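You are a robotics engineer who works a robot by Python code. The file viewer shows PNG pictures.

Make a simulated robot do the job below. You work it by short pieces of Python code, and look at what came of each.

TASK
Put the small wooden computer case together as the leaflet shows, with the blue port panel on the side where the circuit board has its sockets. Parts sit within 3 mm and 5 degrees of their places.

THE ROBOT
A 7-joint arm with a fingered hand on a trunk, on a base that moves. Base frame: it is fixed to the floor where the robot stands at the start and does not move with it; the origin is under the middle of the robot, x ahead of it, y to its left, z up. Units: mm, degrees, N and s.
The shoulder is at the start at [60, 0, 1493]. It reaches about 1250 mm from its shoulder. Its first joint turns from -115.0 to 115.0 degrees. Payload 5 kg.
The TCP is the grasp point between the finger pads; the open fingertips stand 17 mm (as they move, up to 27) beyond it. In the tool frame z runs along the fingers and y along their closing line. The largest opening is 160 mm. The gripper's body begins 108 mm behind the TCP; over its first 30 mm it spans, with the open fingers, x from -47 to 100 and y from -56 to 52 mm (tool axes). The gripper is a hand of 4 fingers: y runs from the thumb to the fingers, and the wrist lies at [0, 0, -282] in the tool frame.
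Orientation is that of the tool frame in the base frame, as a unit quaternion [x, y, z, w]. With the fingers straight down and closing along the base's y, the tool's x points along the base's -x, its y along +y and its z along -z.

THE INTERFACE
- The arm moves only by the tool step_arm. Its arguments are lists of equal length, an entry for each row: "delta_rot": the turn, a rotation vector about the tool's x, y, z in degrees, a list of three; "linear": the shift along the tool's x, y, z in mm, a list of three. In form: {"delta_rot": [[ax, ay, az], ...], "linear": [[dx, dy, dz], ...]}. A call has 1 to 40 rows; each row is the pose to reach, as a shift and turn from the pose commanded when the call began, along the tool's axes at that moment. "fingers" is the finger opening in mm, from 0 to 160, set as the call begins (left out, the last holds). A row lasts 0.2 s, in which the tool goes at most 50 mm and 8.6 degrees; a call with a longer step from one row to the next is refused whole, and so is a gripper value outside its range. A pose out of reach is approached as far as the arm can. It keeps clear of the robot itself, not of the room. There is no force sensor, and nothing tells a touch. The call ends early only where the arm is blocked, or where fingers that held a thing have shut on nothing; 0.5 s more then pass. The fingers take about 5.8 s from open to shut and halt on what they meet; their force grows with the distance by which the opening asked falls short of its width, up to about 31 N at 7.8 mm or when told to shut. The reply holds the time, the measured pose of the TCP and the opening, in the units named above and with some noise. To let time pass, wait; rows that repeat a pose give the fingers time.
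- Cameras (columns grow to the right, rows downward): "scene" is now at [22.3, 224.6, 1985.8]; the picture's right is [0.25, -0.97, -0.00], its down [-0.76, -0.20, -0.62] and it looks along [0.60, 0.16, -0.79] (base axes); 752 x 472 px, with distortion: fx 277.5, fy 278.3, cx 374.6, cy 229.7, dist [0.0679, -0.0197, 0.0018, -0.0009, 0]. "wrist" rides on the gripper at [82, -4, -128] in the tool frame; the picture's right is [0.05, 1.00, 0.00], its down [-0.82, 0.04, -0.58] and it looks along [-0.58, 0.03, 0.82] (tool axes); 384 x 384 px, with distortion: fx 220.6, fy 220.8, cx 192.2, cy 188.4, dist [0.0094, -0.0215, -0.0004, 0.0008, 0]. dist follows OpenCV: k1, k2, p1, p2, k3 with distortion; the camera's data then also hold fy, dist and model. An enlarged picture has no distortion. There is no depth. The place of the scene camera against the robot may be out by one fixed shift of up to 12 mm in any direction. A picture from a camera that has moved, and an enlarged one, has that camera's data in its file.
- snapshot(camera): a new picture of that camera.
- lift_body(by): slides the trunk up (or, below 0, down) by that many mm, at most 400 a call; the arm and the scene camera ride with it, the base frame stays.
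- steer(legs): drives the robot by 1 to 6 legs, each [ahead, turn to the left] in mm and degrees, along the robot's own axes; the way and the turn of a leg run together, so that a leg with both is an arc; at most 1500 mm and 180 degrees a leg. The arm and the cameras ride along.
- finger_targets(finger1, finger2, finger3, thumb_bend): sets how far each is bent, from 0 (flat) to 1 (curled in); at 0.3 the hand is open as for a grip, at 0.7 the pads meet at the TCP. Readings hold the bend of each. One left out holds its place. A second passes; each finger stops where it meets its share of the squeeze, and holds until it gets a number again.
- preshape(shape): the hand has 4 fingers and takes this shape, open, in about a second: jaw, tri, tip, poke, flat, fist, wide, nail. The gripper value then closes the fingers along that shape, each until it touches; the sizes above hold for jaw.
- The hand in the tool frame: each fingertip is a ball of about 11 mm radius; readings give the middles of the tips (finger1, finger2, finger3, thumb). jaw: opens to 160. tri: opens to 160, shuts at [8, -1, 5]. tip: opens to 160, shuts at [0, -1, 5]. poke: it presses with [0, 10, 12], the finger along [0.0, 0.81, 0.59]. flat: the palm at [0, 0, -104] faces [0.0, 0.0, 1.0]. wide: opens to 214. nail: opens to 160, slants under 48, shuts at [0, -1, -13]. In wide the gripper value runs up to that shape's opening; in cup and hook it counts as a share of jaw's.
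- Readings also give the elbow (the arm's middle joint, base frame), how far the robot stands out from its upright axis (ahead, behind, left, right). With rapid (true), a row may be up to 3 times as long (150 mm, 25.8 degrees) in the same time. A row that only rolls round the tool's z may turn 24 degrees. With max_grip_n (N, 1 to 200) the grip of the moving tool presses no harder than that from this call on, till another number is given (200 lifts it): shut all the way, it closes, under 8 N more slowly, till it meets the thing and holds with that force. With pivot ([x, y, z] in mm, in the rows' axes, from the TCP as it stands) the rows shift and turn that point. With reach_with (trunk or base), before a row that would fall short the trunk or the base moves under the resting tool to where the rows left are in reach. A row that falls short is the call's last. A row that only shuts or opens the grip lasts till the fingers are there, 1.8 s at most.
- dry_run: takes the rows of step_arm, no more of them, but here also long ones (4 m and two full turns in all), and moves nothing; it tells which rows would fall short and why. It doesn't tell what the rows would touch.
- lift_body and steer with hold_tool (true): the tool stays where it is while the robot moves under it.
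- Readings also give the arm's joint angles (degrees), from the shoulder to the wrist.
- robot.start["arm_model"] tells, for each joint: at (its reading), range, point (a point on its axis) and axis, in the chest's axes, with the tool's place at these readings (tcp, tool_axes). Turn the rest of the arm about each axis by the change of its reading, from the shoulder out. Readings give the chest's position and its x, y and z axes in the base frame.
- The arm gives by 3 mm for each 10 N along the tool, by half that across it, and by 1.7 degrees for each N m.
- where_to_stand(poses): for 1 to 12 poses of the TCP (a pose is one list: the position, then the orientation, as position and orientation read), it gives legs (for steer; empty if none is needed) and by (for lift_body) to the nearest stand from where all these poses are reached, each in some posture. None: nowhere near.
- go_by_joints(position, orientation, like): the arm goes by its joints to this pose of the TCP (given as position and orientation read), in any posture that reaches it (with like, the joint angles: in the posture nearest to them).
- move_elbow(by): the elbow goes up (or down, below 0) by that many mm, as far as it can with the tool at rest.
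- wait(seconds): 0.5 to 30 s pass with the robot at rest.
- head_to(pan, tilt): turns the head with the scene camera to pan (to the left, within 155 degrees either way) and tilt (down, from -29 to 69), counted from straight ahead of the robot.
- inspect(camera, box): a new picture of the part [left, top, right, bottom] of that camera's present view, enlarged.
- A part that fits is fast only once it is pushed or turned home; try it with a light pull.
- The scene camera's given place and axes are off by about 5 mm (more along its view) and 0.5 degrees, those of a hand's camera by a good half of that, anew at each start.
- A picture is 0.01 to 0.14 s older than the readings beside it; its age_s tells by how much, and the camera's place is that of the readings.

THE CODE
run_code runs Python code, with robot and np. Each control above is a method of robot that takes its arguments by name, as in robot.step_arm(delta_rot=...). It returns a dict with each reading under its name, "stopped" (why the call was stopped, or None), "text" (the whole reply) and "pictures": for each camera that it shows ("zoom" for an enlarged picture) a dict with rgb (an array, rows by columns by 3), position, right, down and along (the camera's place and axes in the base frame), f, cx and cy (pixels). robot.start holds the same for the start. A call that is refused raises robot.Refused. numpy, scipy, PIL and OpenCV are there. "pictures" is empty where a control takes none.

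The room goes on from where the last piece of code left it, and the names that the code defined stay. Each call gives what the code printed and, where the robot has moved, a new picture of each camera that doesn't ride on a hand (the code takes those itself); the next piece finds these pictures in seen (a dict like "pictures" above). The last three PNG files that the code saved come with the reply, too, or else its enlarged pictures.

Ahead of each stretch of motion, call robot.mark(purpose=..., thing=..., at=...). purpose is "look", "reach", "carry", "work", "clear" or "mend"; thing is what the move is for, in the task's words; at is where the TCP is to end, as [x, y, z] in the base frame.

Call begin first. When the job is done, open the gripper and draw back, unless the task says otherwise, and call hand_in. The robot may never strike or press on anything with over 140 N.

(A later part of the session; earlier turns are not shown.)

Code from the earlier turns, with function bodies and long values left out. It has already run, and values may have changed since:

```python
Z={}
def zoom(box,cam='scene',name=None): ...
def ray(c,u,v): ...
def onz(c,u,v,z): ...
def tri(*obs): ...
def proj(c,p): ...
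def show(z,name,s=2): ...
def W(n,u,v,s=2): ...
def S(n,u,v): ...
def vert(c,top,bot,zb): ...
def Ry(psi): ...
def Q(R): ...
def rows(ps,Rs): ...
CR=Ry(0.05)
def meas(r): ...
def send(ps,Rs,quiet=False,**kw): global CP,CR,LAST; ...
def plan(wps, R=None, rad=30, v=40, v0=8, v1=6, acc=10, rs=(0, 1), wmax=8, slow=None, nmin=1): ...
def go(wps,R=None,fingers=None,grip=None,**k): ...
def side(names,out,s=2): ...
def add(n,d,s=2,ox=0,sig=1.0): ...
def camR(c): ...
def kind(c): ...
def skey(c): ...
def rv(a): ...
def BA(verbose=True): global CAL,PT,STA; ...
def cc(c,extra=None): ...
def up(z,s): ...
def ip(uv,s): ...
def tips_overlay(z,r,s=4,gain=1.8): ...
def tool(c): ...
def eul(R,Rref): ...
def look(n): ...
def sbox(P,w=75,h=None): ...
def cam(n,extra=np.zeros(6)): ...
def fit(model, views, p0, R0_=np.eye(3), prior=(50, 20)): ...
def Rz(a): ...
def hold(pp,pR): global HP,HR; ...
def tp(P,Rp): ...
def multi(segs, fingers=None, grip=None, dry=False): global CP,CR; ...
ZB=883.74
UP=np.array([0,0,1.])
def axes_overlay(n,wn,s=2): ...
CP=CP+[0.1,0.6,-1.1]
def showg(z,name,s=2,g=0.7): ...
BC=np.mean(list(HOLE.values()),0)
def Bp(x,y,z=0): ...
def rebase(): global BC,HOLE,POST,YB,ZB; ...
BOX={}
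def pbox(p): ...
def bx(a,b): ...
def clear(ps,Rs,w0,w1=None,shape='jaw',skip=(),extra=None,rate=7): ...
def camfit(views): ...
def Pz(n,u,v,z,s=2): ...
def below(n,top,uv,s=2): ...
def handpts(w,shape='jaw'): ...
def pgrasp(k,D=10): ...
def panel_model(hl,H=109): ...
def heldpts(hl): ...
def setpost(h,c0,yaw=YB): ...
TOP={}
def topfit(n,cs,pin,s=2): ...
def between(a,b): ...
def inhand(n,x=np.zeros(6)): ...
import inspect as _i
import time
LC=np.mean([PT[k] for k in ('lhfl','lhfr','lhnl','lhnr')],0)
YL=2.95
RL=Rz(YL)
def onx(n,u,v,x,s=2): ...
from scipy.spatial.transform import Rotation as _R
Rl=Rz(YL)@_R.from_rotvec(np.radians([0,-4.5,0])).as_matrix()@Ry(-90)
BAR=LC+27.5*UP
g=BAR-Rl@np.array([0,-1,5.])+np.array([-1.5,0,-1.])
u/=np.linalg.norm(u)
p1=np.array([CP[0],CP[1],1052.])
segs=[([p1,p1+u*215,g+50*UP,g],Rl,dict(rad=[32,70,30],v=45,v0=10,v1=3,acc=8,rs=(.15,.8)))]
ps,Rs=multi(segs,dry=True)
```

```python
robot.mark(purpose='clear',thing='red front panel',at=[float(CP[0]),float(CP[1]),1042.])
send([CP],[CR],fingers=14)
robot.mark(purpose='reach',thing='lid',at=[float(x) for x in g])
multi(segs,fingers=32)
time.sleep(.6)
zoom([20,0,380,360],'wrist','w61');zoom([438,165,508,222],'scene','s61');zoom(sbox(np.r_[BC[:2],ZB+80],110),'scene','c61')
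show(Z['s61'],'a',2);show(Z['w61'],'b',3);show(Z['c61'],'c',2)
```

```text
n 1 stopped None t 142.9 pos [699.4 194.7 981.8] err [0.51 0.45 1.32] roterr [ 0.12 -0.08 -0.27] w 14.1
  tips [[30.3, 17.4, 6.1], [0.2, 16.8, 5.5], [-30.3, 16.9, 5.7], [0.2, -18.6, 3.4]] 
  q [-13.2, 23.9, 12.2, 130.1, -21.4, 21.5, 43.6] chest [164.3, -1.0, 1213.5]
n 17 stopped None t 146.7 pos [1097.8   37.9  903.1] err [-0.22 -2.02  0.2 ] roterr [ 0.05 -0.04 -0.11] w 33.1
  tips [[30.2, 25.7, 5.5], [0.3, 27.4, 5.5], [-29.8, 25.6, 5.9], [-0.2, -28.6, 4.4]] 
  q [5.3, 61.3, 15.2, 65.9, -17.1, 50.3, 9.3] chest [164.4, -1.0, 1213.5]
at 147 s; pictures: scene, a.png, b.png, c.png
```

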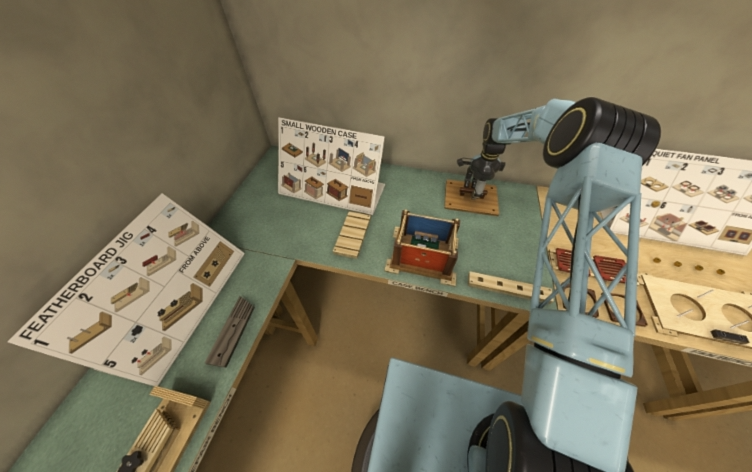

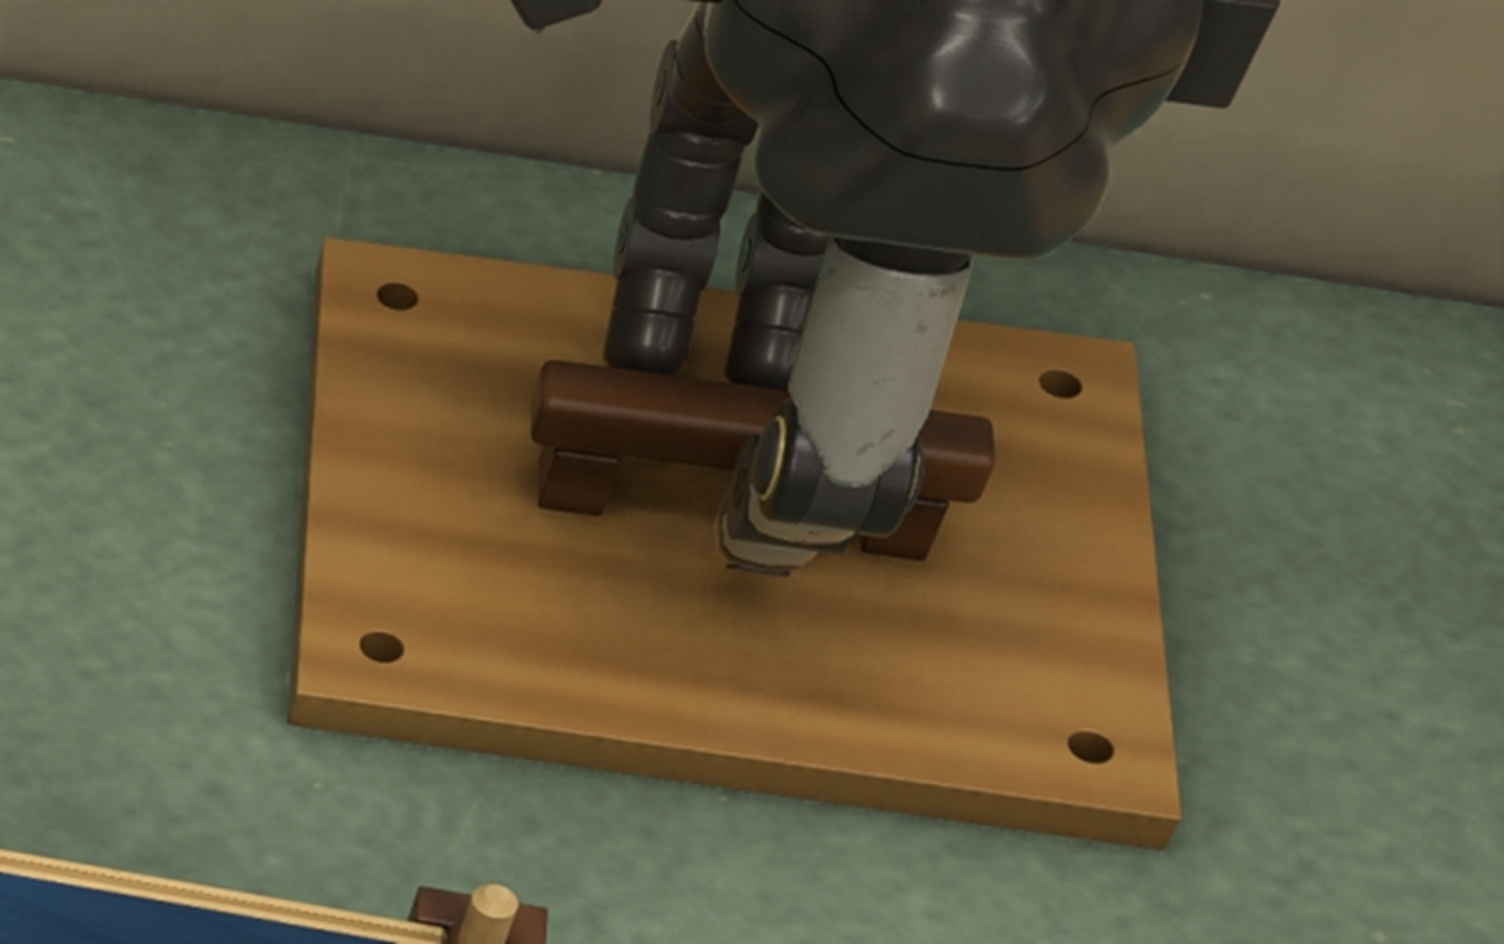

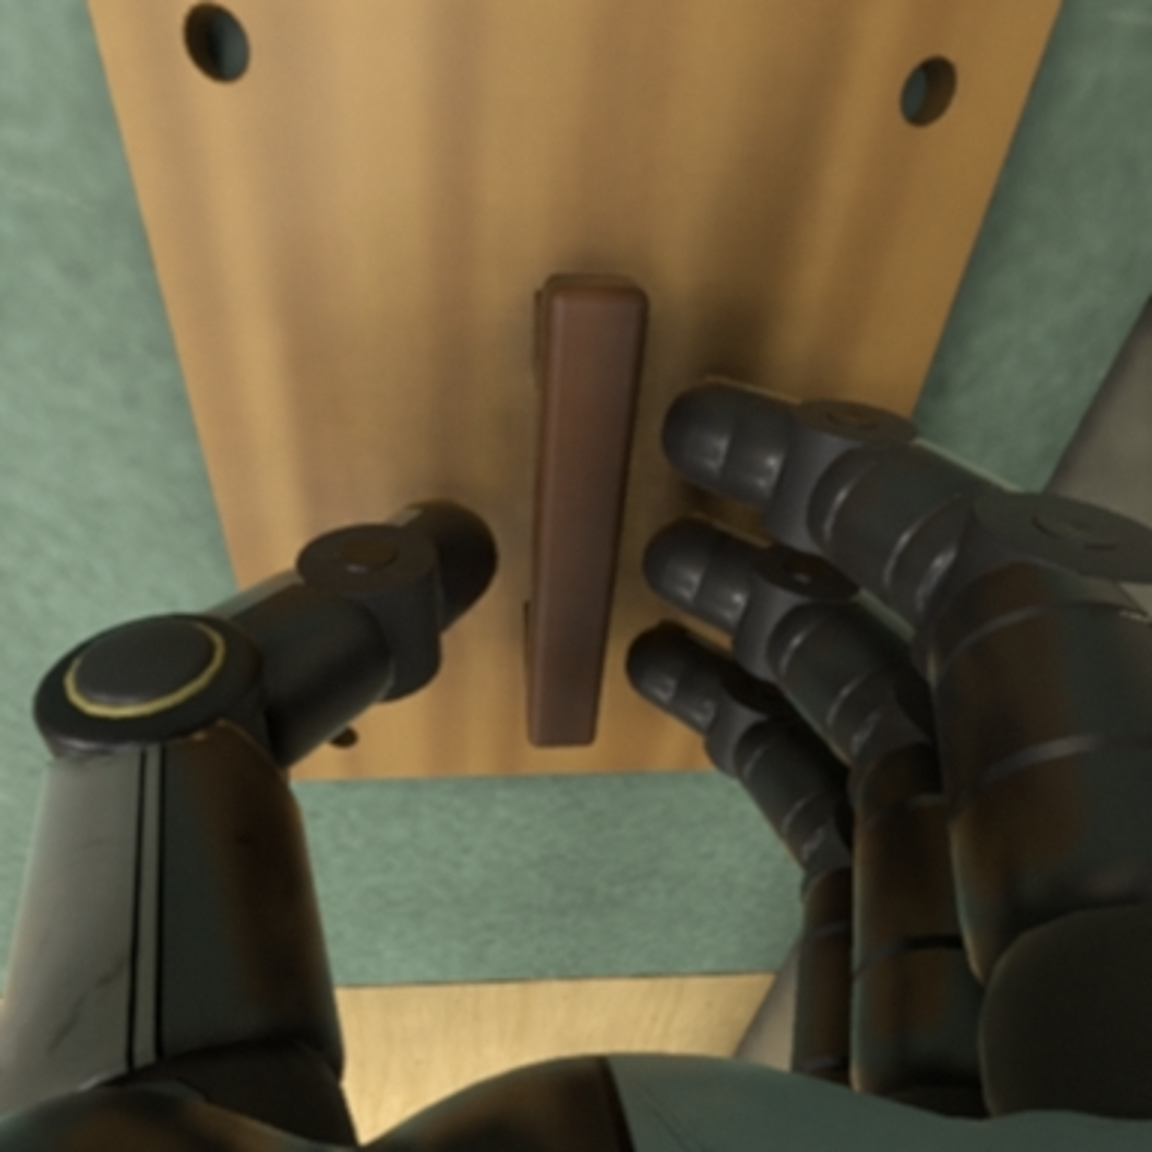

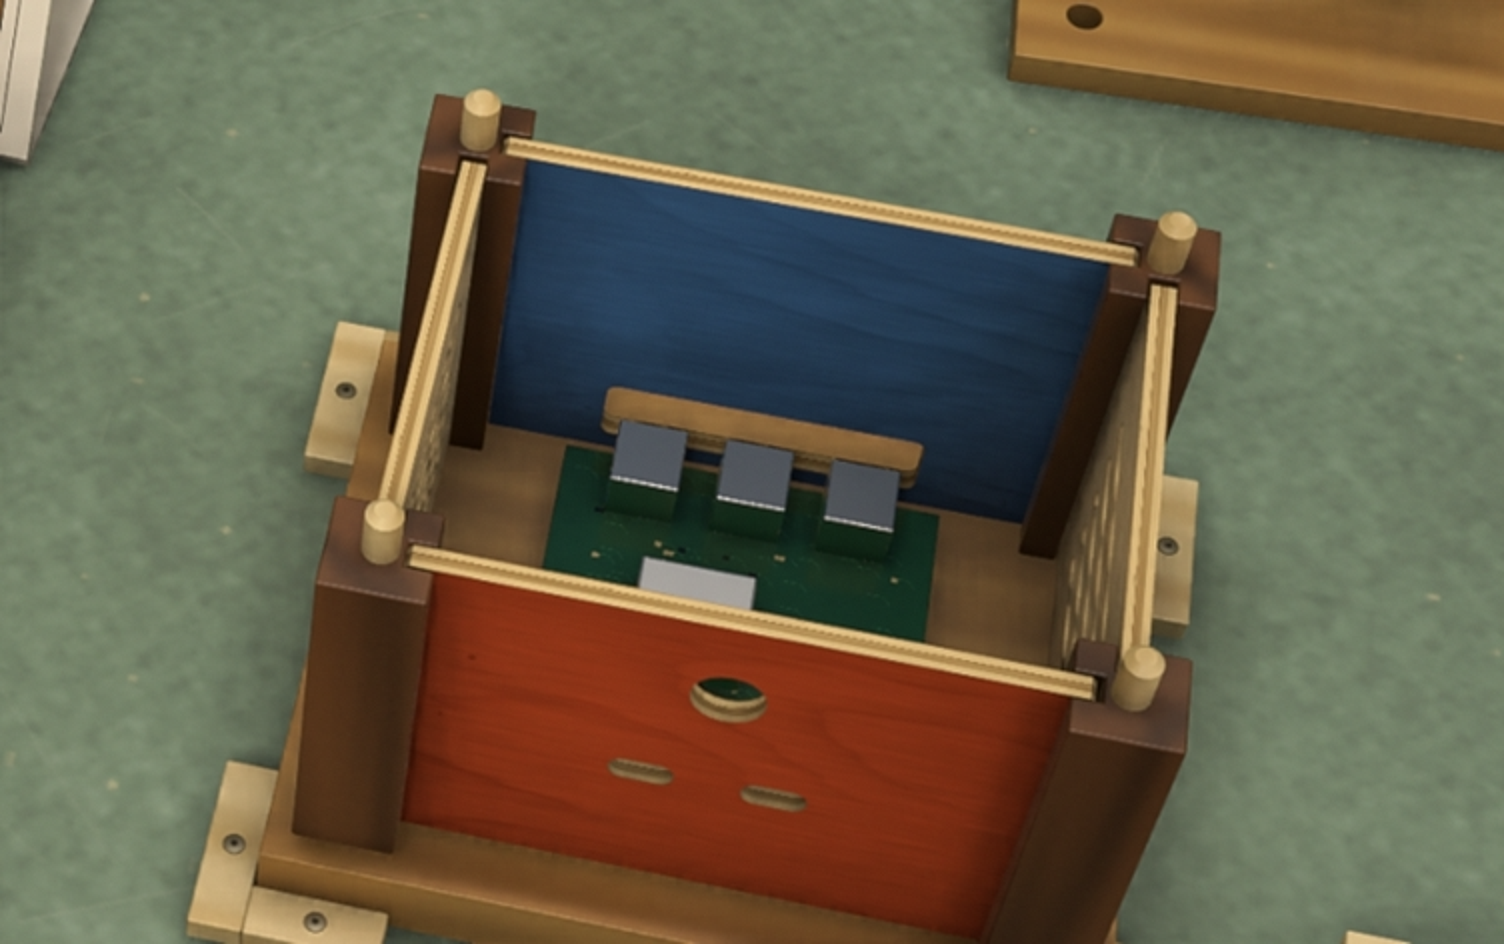

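```python
MLID={}
for a,sx in (('n',-1),('f',1)):
    for c,sy in (('l',1),('r',-1)):
        MLID['h'+a+c]=np.array([65.*sx,85.*sy,11.]);MLID['g'+a+c]=np.array([65.*sx,85.*sy,0.])
        MLID['t'+a+c]=np.array([84.8*sx,104.8*sy,11.]);MLID['b'+a+c]=np.array([84.8*sx,104.8*sy,0.])
MLID['barl']=np.array([0,54.4,46.4]);MLID['barr']=np.array([0,-54.4,46.4])
print({k:(v if k!='rgb' else None) for k,v in Z['w61'].items()})
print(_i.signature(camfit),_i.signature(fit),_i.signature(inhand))
pp,pR=fit(MLID,[('w61',3,0,dict(hnl=(216,43),hfl=(929,91),hnr=(343,737),barl=(600,291),barr=(563,746)),{})],LC-11*UP,RL)
print(LC-11*UP)
```

```text
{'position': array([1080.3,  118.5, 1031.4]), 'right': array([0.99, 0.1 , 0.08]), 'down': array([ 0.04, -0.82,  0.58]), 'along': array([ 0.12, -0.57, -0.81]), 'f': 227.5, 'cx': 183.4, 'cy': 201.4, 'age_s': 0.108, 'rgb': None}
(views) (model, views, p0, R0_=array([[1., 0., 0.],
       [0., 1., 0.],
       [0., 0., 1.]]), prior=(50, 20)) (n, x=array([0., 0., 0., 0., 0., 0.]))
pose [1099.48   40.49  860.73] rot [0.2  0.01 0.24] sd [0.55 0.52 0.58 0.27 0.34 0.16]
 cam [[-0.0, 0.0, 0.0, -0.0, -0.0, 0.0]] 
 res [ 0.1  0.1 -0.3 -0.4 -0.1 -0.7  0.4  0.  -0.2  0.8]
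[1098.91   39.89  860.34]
at 147 s; pictures: none, as the robot has not moved
```

```python
g2=CP+np.array([1.3,2.6,0])
send([g2]*5,[CR]*5,fingers=0,max_grip_n=24)
PC=np.mean([TOP[h] for h in TOP],0)+109.5*UP;print(PC)
robot.mark(purpose='carry',thing='lid',at=[float(PC[0]),float(PC[1]),float(PC[2]+43)])
zoom([20,0,380,360],'wrist','w62');show(Z['w62'],'b',3)
```

```text
n 5 stopped None t 148.2 pos [1099.5   40.7  903.1] err [ 0.18 -1.82  0.2 ] roterr [ 0.05 -0.04 -0.11] w 15.5
  tips [[30.0, 15.8, 5.9], [0.4, 15.7, 5.7], [-30.4, 15.8, 5.8], [-0.1, -18.8, 3.4]] 
  q [5.1, 61.4, 15.2, 65.7, -17.1, 50.3, 9.4] chest [164.5, -1.1, 1213.5]
[764.23 194.57 990.96]
at 148 s; pictures: scene, b.png
```

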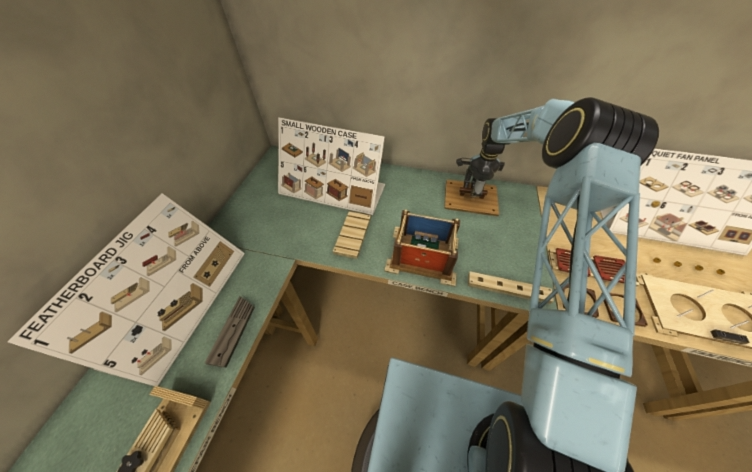

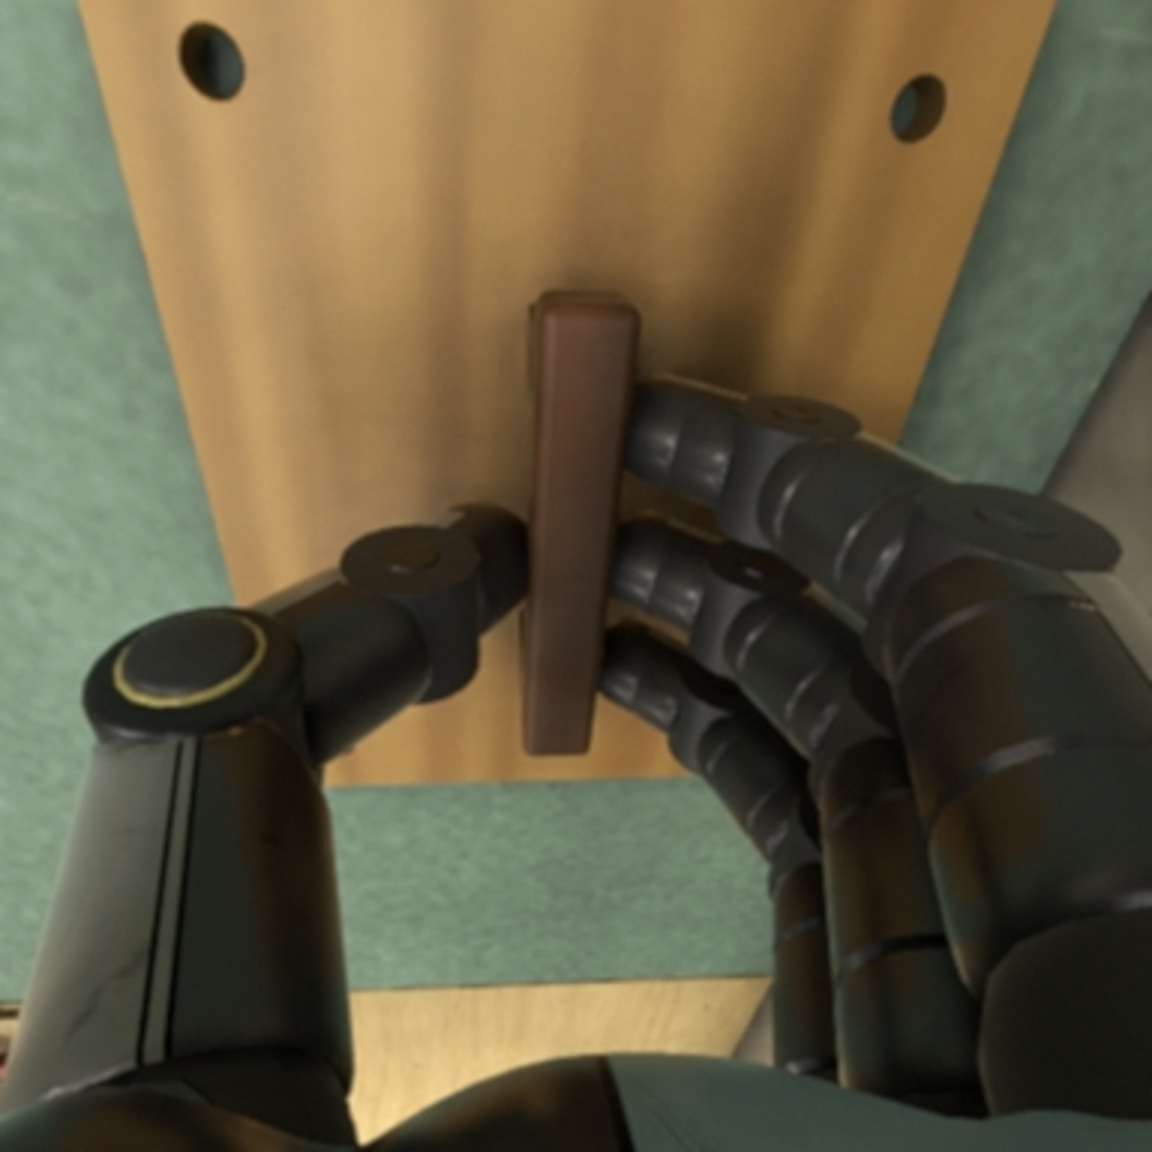

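```python
send([g2+h*UP for h in (2,7,15,24,30)],[CR]*5)
time.sleep(.6)
zoom([20,0,380,360],'wrist','w63');zoom([438,160,508,217],'scene','s63')
show(Z['s63'],'a',2);show(Z['w63'],'b',3)
```

```text
n 5 stopped None t 149.6 pos [1098.2   40.2  933.2] err [-1.12 -2.32  0.3 ] roterr [ 0.05 -0.04 -0.11] w 14.1
  tips [[30.0, 15.8, 5.9], [0.4, 15.7, 5.7], [-30.4, 15.8, 5.8], [-0.1, -18.8, 3.4]] 
  q [5.3, 59.3, 15.4, 65.9, -16.6, 52.2, 9.1] chest [164.3, -1.1, 1213.5]
at 150 s; pictures: scene, a.png, b.png
```

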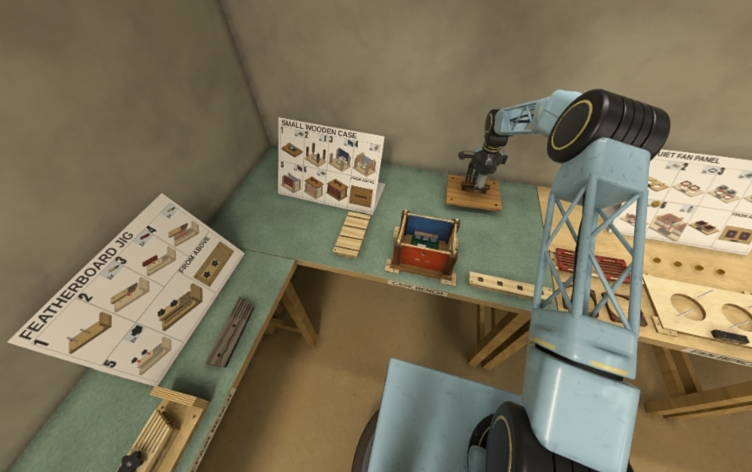

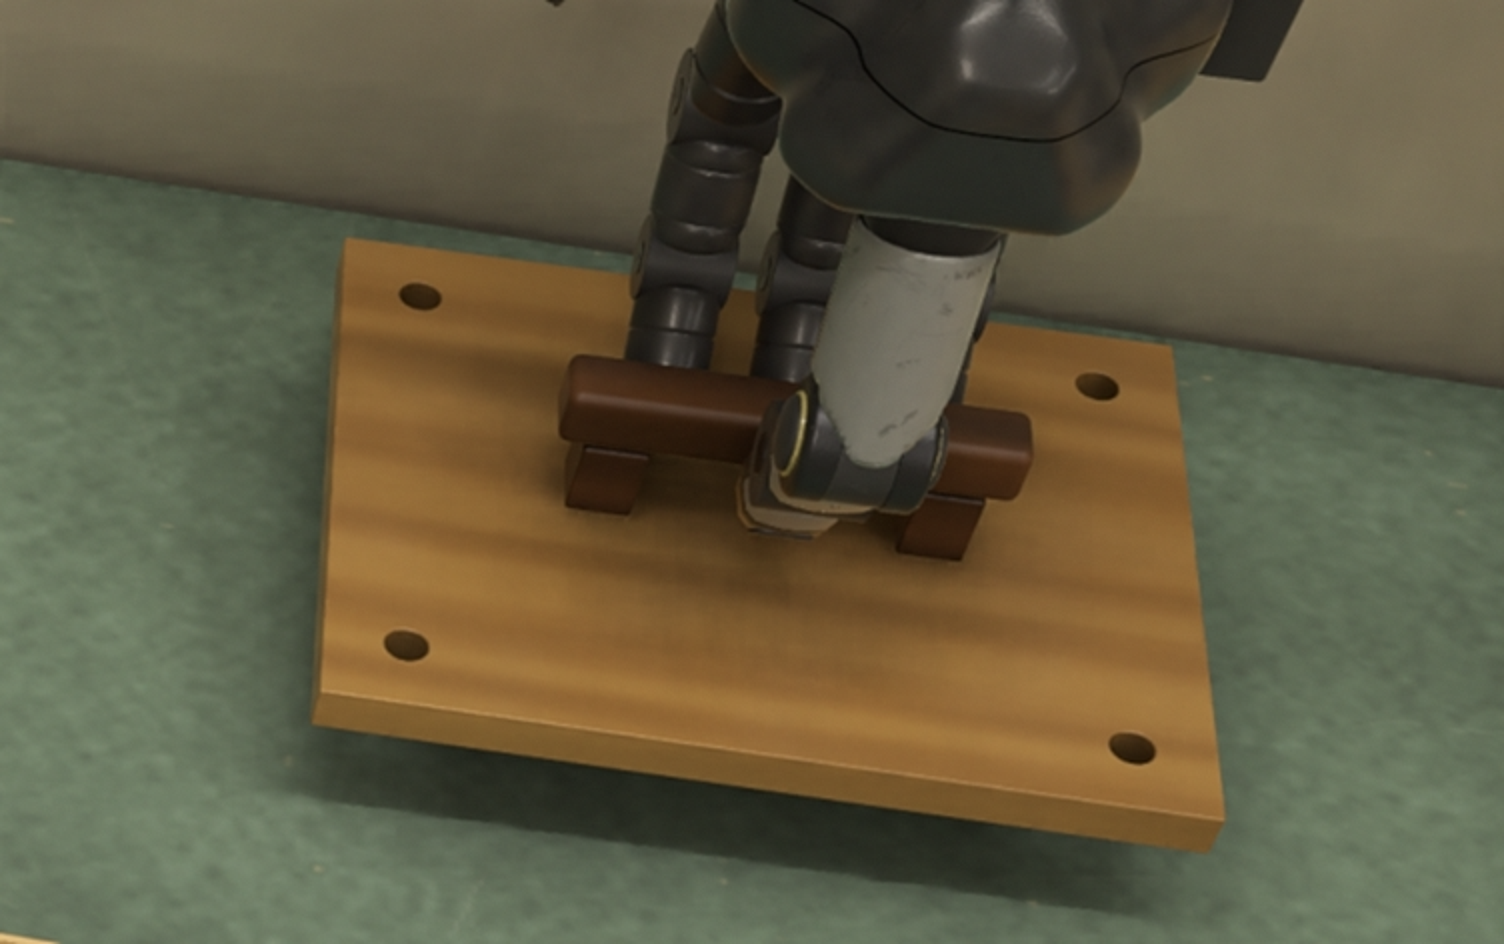

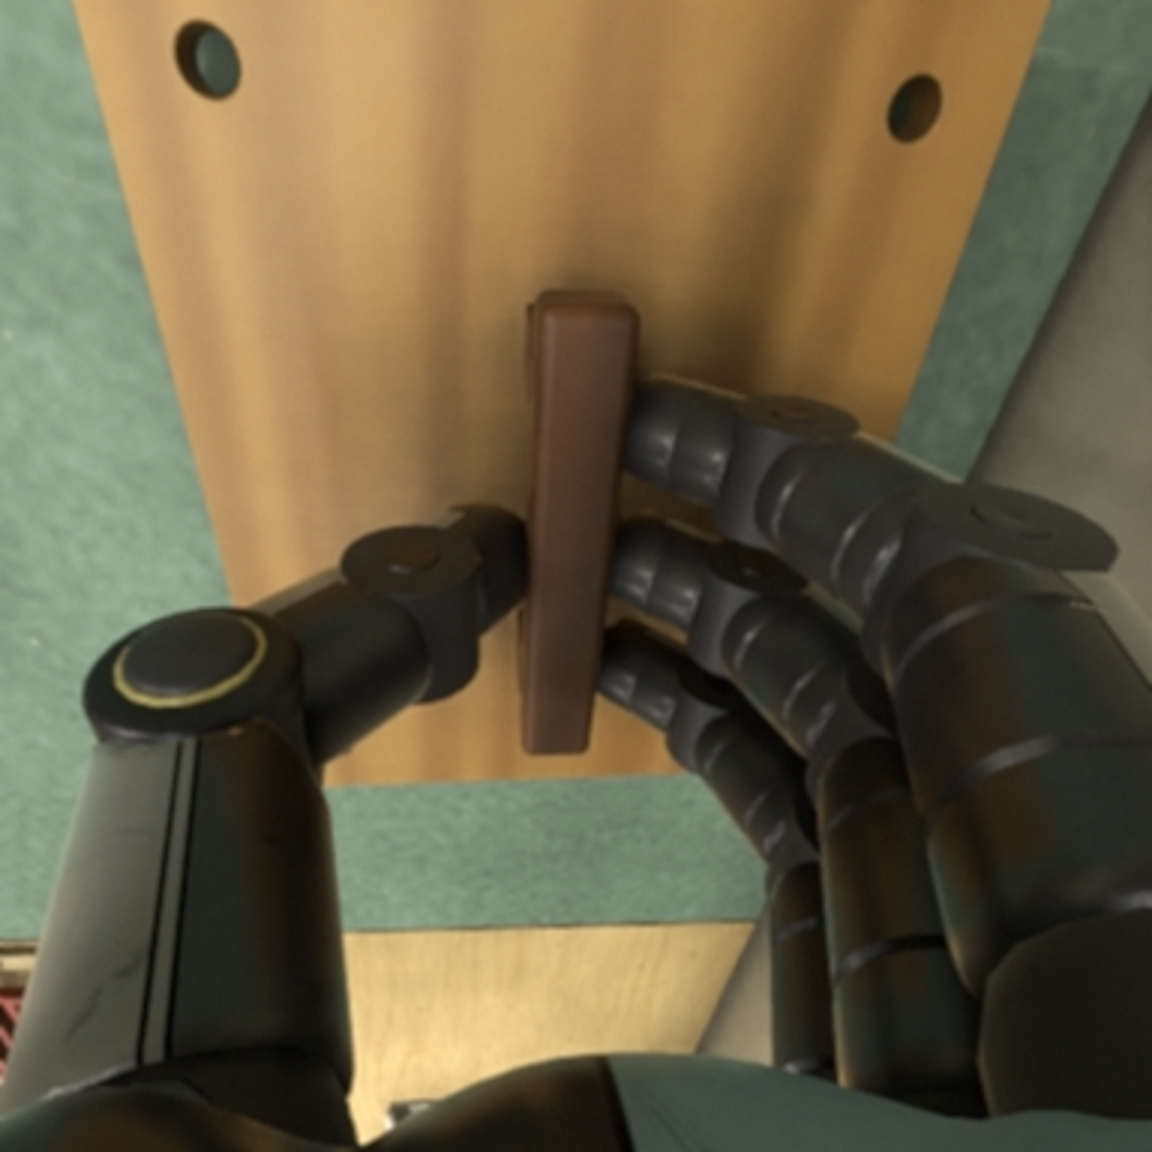

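```python
V=[('w63',3,0,dict(hnl=(208,60),hfl=(915,108),barl=(590,307),barr=(556,755)),{}),
   ('s63',2,0,dict(hnl=(406,644),hnr=(1132,748),hfl=(420,296),hfr=(1097,386),tnl=(321,691),tnr=(1225,821),tfl=(346,238),tfr=(1172,346),bnl=(311,724),bnr=(1210,854)),{})]
pp,pR=fit(MLID,V,LC+19*UP,RL)
YC=np.mean([between('nl','nr')[1],between('fl','fr')[1]]);print(YC,PC)
hold(pp,pR);b,Rb=tp(PC,Rz(YC));print(b)
lidpts=[]
for x in np.linspace(-85,85,9):
    for y in np.linspace(-105,105,11):
        lidpts.append(CR.T@(pp+pR@np.array([x,y,0])-CP))
print(type(heldpts(58.5)),heldpts(58.5)[:2])
u=(b-CP)*[1,1,0];u/=np.linalg.norm(u)
segs=[([np.r_[(CP+u*90)[:2],b[2]+52],b+52*UP,b+21*UP],Rb,dict(rad=[70,24],v=38,v0=8,v1=3,acc=7,rs=(.1,.85)))]
ps,Rs=multi(segs,dry=True)
for p,R in zip(ps,Rs):
    L=np.array([p+R@q for q in lidpts]);print(np.round(p,1),'lid near x',L[:,0].min().round(0),'left y',L[:,1].max().round(0),'bottom',L[:,2].min().round(1))
```

```text
pose [1098.16   39.9   889.56] rot [ 0.14  0.5  -0.08] sd [0.45 0.38 0.46 0.09 0.1  0.07]
 cam [[-0.02, 0.13, 0.08, -0.01, -0.0, 0.0], [0.12, 0.16, -0.18, -0.02, -0.0, 0.02]] 
 res [-0.1 -0.3 -0.1 -0.1  0.7  0.3 -0.3  0.7  0.5  1.4  0.2  0.5  0.4  0.4  0.1  0.3 -0.3  0.2  0.2 -0.1 -0.1 -0.6 -0.2 -0.   0.2 -0.5 -1.2 -1.1]
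0.7139868832181625 [764.23 194.57 990.96]
held at [-2.55 -4.69 43.11]
[ 765.1   197.27 1034.31]
<class 'numpy.ndarray'> [[-58.06  -4.51  40.28   3.  ]
 [-58.14  -2.16  13.38   3.  ]]
17 every row is in reach
fingertips at the last pose, as now bent (base frame): [[782.0, 227.0, 1052.0], [782.0, 197.0, 1052.0], [782.0, 167.0, 1052.0], [747.0, 196.0, 1052.0]]
[1094.3   44.8  942.3] lid near x 1003.0 left y 151.0 bottom 897.9
[1086.4   48.5  957.1] lid near x 995.0 left y 155.0 bottom 912.7
[1075.6   53.5  977.5] lid near x 984.0 left y 160.0 bottom 933.2
[1061.8   59.9 1003.5] lid near x 971.0 left y 166.0 bottom 959.1
[1045.2   67.6 1034. ] lid near x 954.0 left y 174.0 bottom 989.8
[1023.2   77.7 1060.9] lid near x 933.0 left y 183.0 bottom 1016.8
[ 994.7   90.9 1078.9] lid near x 905.0 left y 196.0 bottom 1034.9
[ 962.5  105.8 1086. ] lid near x 873.0 left y 211.0 bottom 1042.2
[ 929.6  121.1 1086.3] lid near x 841.0 left y 226.0 bottom 1042.6
[ 896.6  136.4 1086.3] lid near x 808.0 left y 240.0 bottom 1042.7
[ 863.6  151.6 1086.3] lid near x 776.0 left y 255.0 bottom 1042.8
[ 830.8  166.8 1086.3] lid near x 743.0 left y 270.0 bottom 1042.9
[ 802.1  180.2 1086.3] lid near x 715.0 left y 284.0 bottom 1043.0
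[ 779.2  190.7 1085.4] lid near x 692.0 left y 294.0 bottom 1042.0
[ 766.7  196.5 1073.6] lid near x 680.0 left y 300.0 bottom 1030.3
[ 765.1  197.3 1061.4] lid near x 678.0 left y 301.0 bottom 1018.0
[ 765.1  197.3 1055.3] lid near x 678.0 left y 301.0 bottom 1012.0
at 150 s; pictures: scene
```

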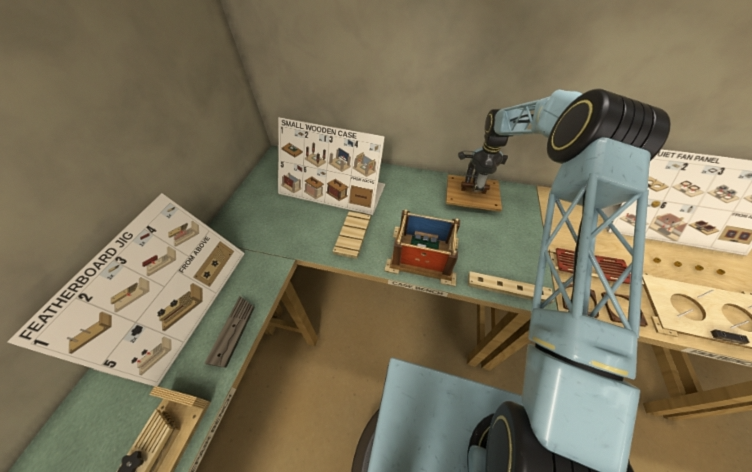

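```python
b=b+np.array([-.3,-2.4,0])
segs=[([np.r_[(CP+u*90)[:2],b[2]+52],b+52*UP,b+20*UP],Rb,dict(rad=[70,24],v=38,v0=8,v1=3,acc=7,rs=(.1,.85)))]
multi(segs)
time.sleep(.8)
zoom([20,0,380,360],'wrist','w64');zoom(sbox(PC+[0,0,-25],116),'scene','s64')
zoom([50,0,114,64],'wrist','wa64');zoom([282,0,346,64],'wrist','wb64')
show(Z['s64'],'a',2);show(Z['w64'],'b',3);side(['wa64','wb64'],'c')
```

```text
n 17 stopped None t 153.3 pos [ 764.5  195.3 1055.4] err [-0.3   0.43  1.09] roterr [-0.17 -0.03 -0.4 ] w 14.0
  tips [[30.0, 15.8, 5.9], [0.4, 15.7, 5.7], [-30.4, 15.8, 5.8], [-0.1, -18.8, 3.4]] 
  q [-6.3, 22.3, 17.3, 118.6, -14.7, 36.4, 33.1] chest [164.4, -1.0, 1213.1]
at 153 s; pictures: scene, a.png, b.png, c.png
```

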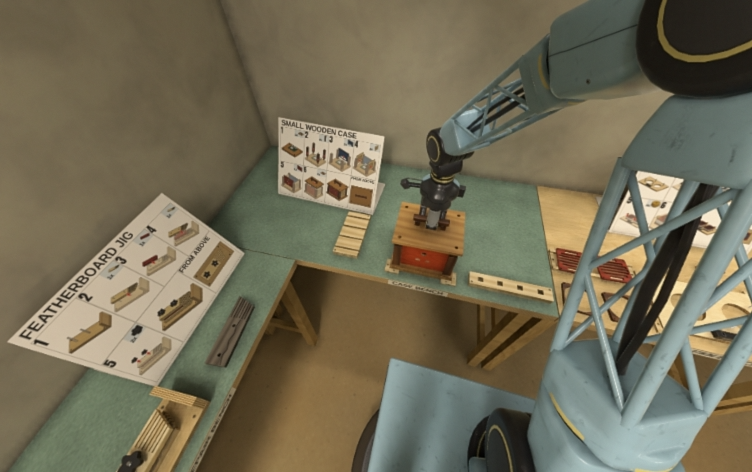

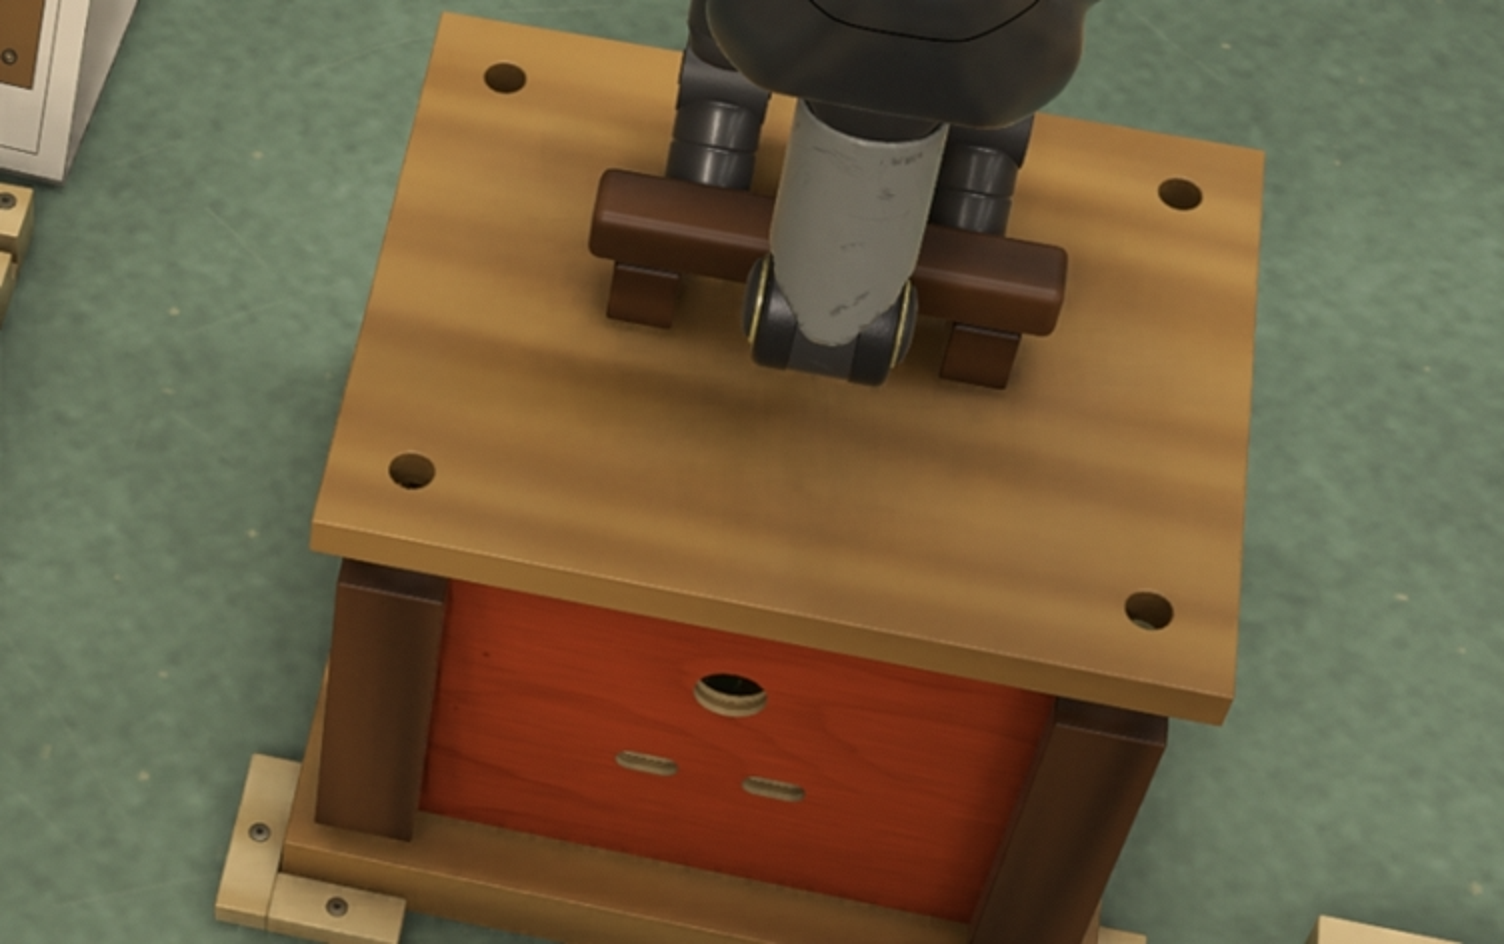

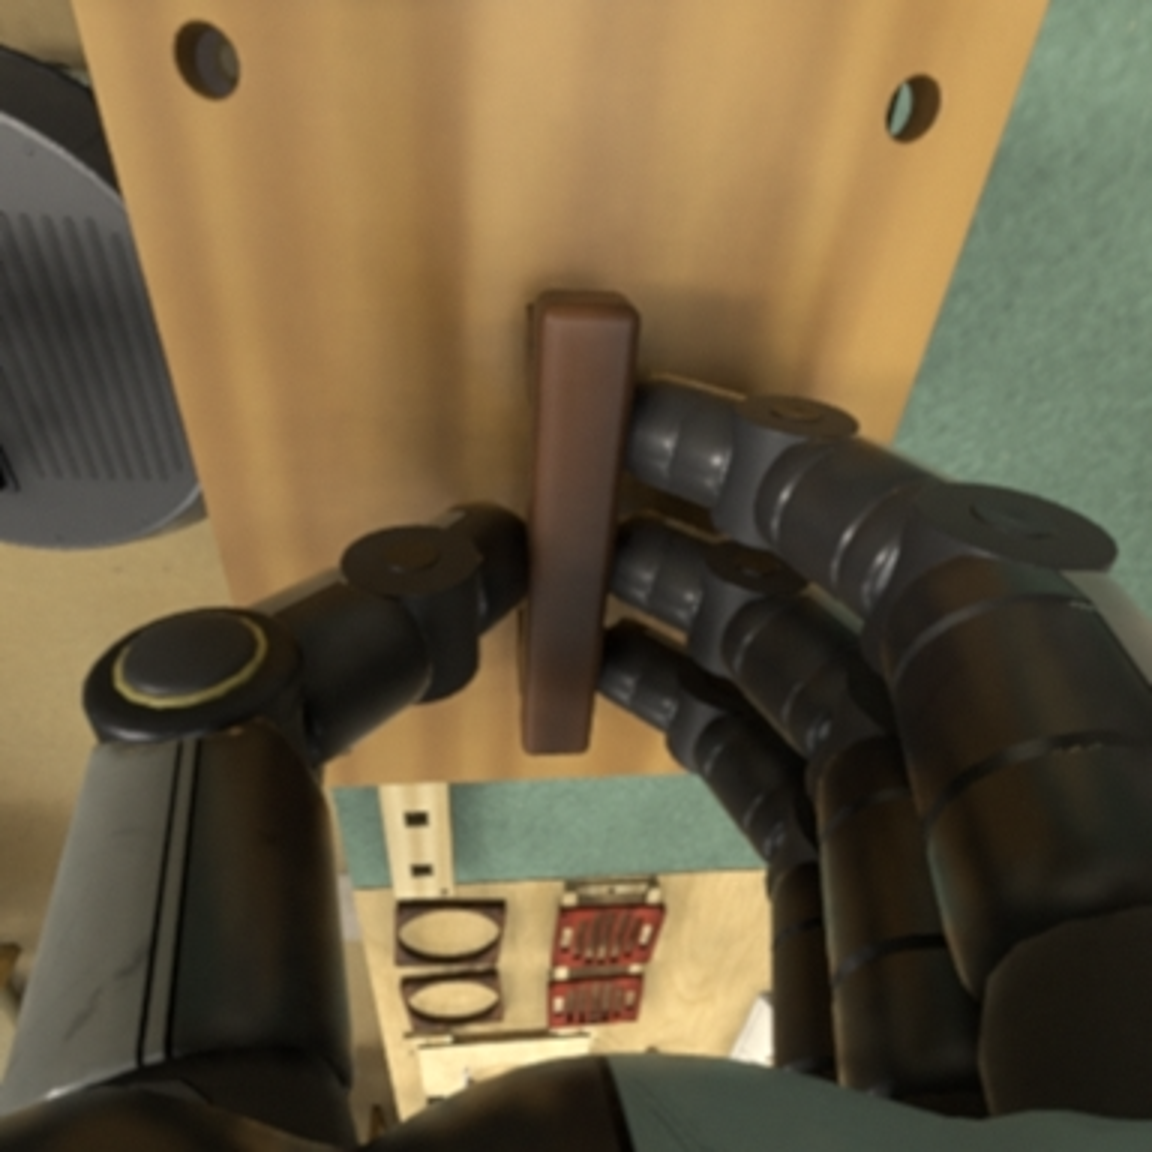

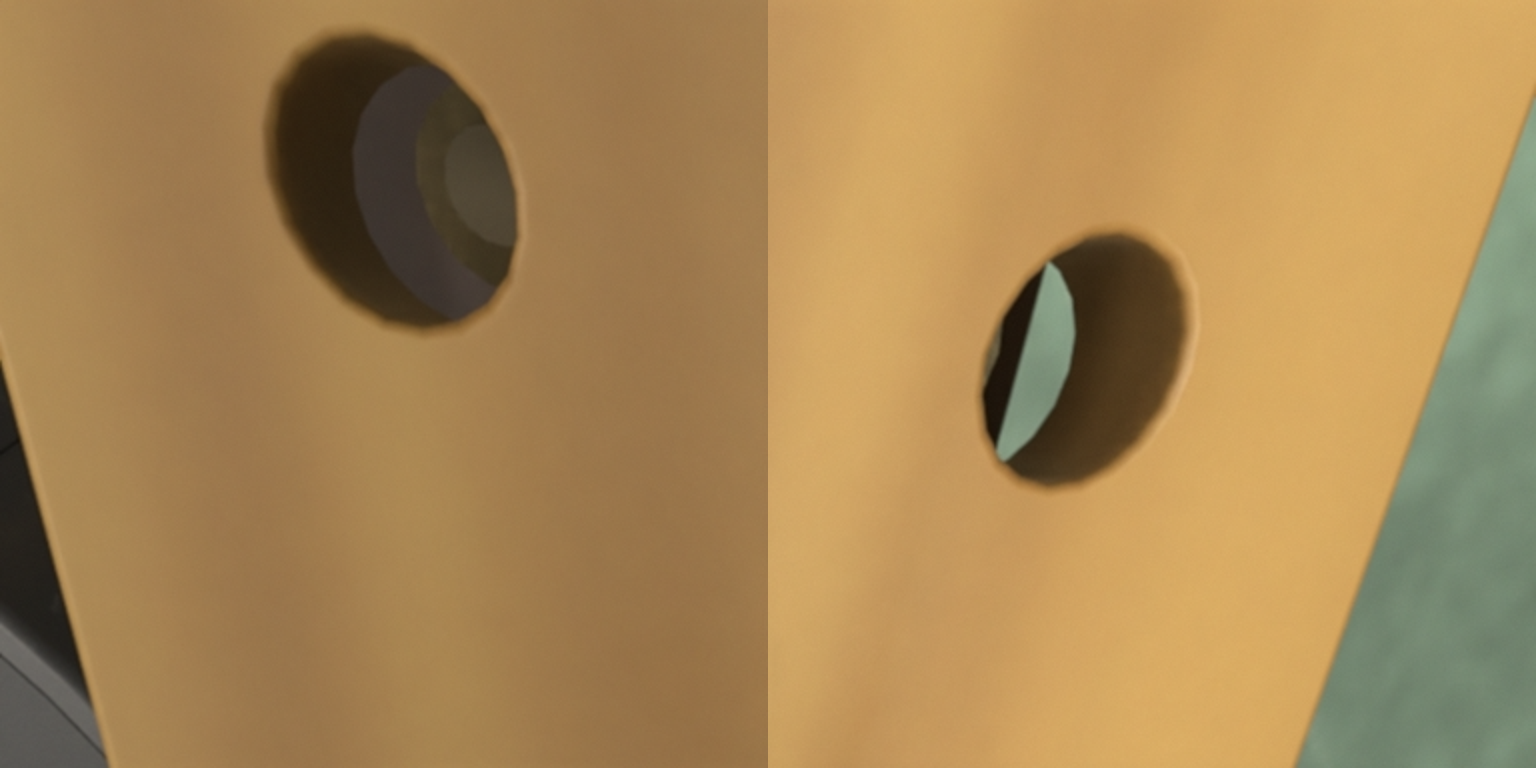

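```python
ST=dict(nltnl=(339,583),nltnr=(444,602),nrtnl=(1056,725),nrtnr=(1166,745),sLn=(259,832),sNl=(336,907))
V=[('w64',3,0,dict(hnl=(207,60),hfl=(913,108),barl=(590,307),barr=(556,755)),{}),
   ('wa64',2,0,dict(hnl=(395,181)),dict(nlpin=(497,185))),
   ('wb64',2,768,dict(hfl=(1089,359)),{}),
   ('s64',2,0,dict(hnl=(412,470),hnr=(1149,610),hfl=(505,77),hfr=(1180,193),tnl=(313,520),tnr=(1234,697),tfl=(444,13),tfr=(1265,150),bnl=(309,549),bnr=(1222,725)),ST)]
pp,pR=fit(MLID,V,PC+20*UP,Rz(YC))
def lidoff(pp,pR):
    print(pp-PC)
    for h in TOP: print(h,pp+pR@MLID['g'+h]-(TOP[h]+109.5*UP))
lidoff(pp,pR)
```

```text
pose [ 764.09  193.68 1012.92] rot [-0.39  0.26 -0.2 ] sd [0.11 0.09 0.21 0.11 0.11 0.06]
 cam [[-0.03, 0.34, 0.04, -0.02, -0.0, 0.0], [0.04, 0.1, 0.05, -0.05, -0.03, -0.06]] 
 res [ 0.6  0.3  1.2  0.6  1.6  1.3  0.2  0.9 -0.  -0.5 -0.1  0.4 -0.5 -0.3  0.4  0.5  0.2 -0.1  0.4  0.5  0.5  0.4 -0.2  0.7  0.   0.6 -0.9 -1.9 -0.  -0.1  1.4
 -0.2  0.2 -0.2 -0.3  0.7 -0.4  2.  -1.5 -1.1 -0.6  0.   0.4  0.1  0.2 -1. ]
[-0.14 -0.89 21.96]
fl [ 0.21 -1.09 21.08]
fr [-0.29 -1.04 22.23]
nr [-0.58 -0.84 22.83]
nl [ 0.11 -0.61 21.68]
at 153 s; pictures: none, as the robot has not moved
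```

```python
hold(pp,pR);b,Rb=tp(PC,Rz(YC))
send([b+h*UP for h in (19,15.5,12.5,9.5)],[Rb]*4)
time.sleep(.7)
zoom([20,0,380,360],'wrist','w65');zoom(sbox(PC+[0,0,-25],116),'scene','s65')
zoom([50,0,114,64],'wrist','wa65');zoom([282,0,346,64],'wrist','wb65')
show(Z['s65'],'a',2);show(Z['w65'],'b',3);side(['wa65','wb65'],'c')
```

```text
held at [-1.05 -4.33 41.17]
n 4 stopped None t 154.6 pos [ 764.   196.  1042.3] err [-0.75  0.52  0.44] roterr [-0.01 -0.01 -0.17] w 14.0
  tips [[30.0, 15.8, 5.9], [0.4, 15.7, 5.7], [-30.4, 15.8, 5.8], [-0.1, -18.8, 3.4]] 
  q [-6.4, 23.1, 17.1, 119.5, -15.0, 34.2, 33.0] chest [164.3, -1.0, 1213.1]
at 155 s; pictures: scene, a.png, b.png, c.png
```

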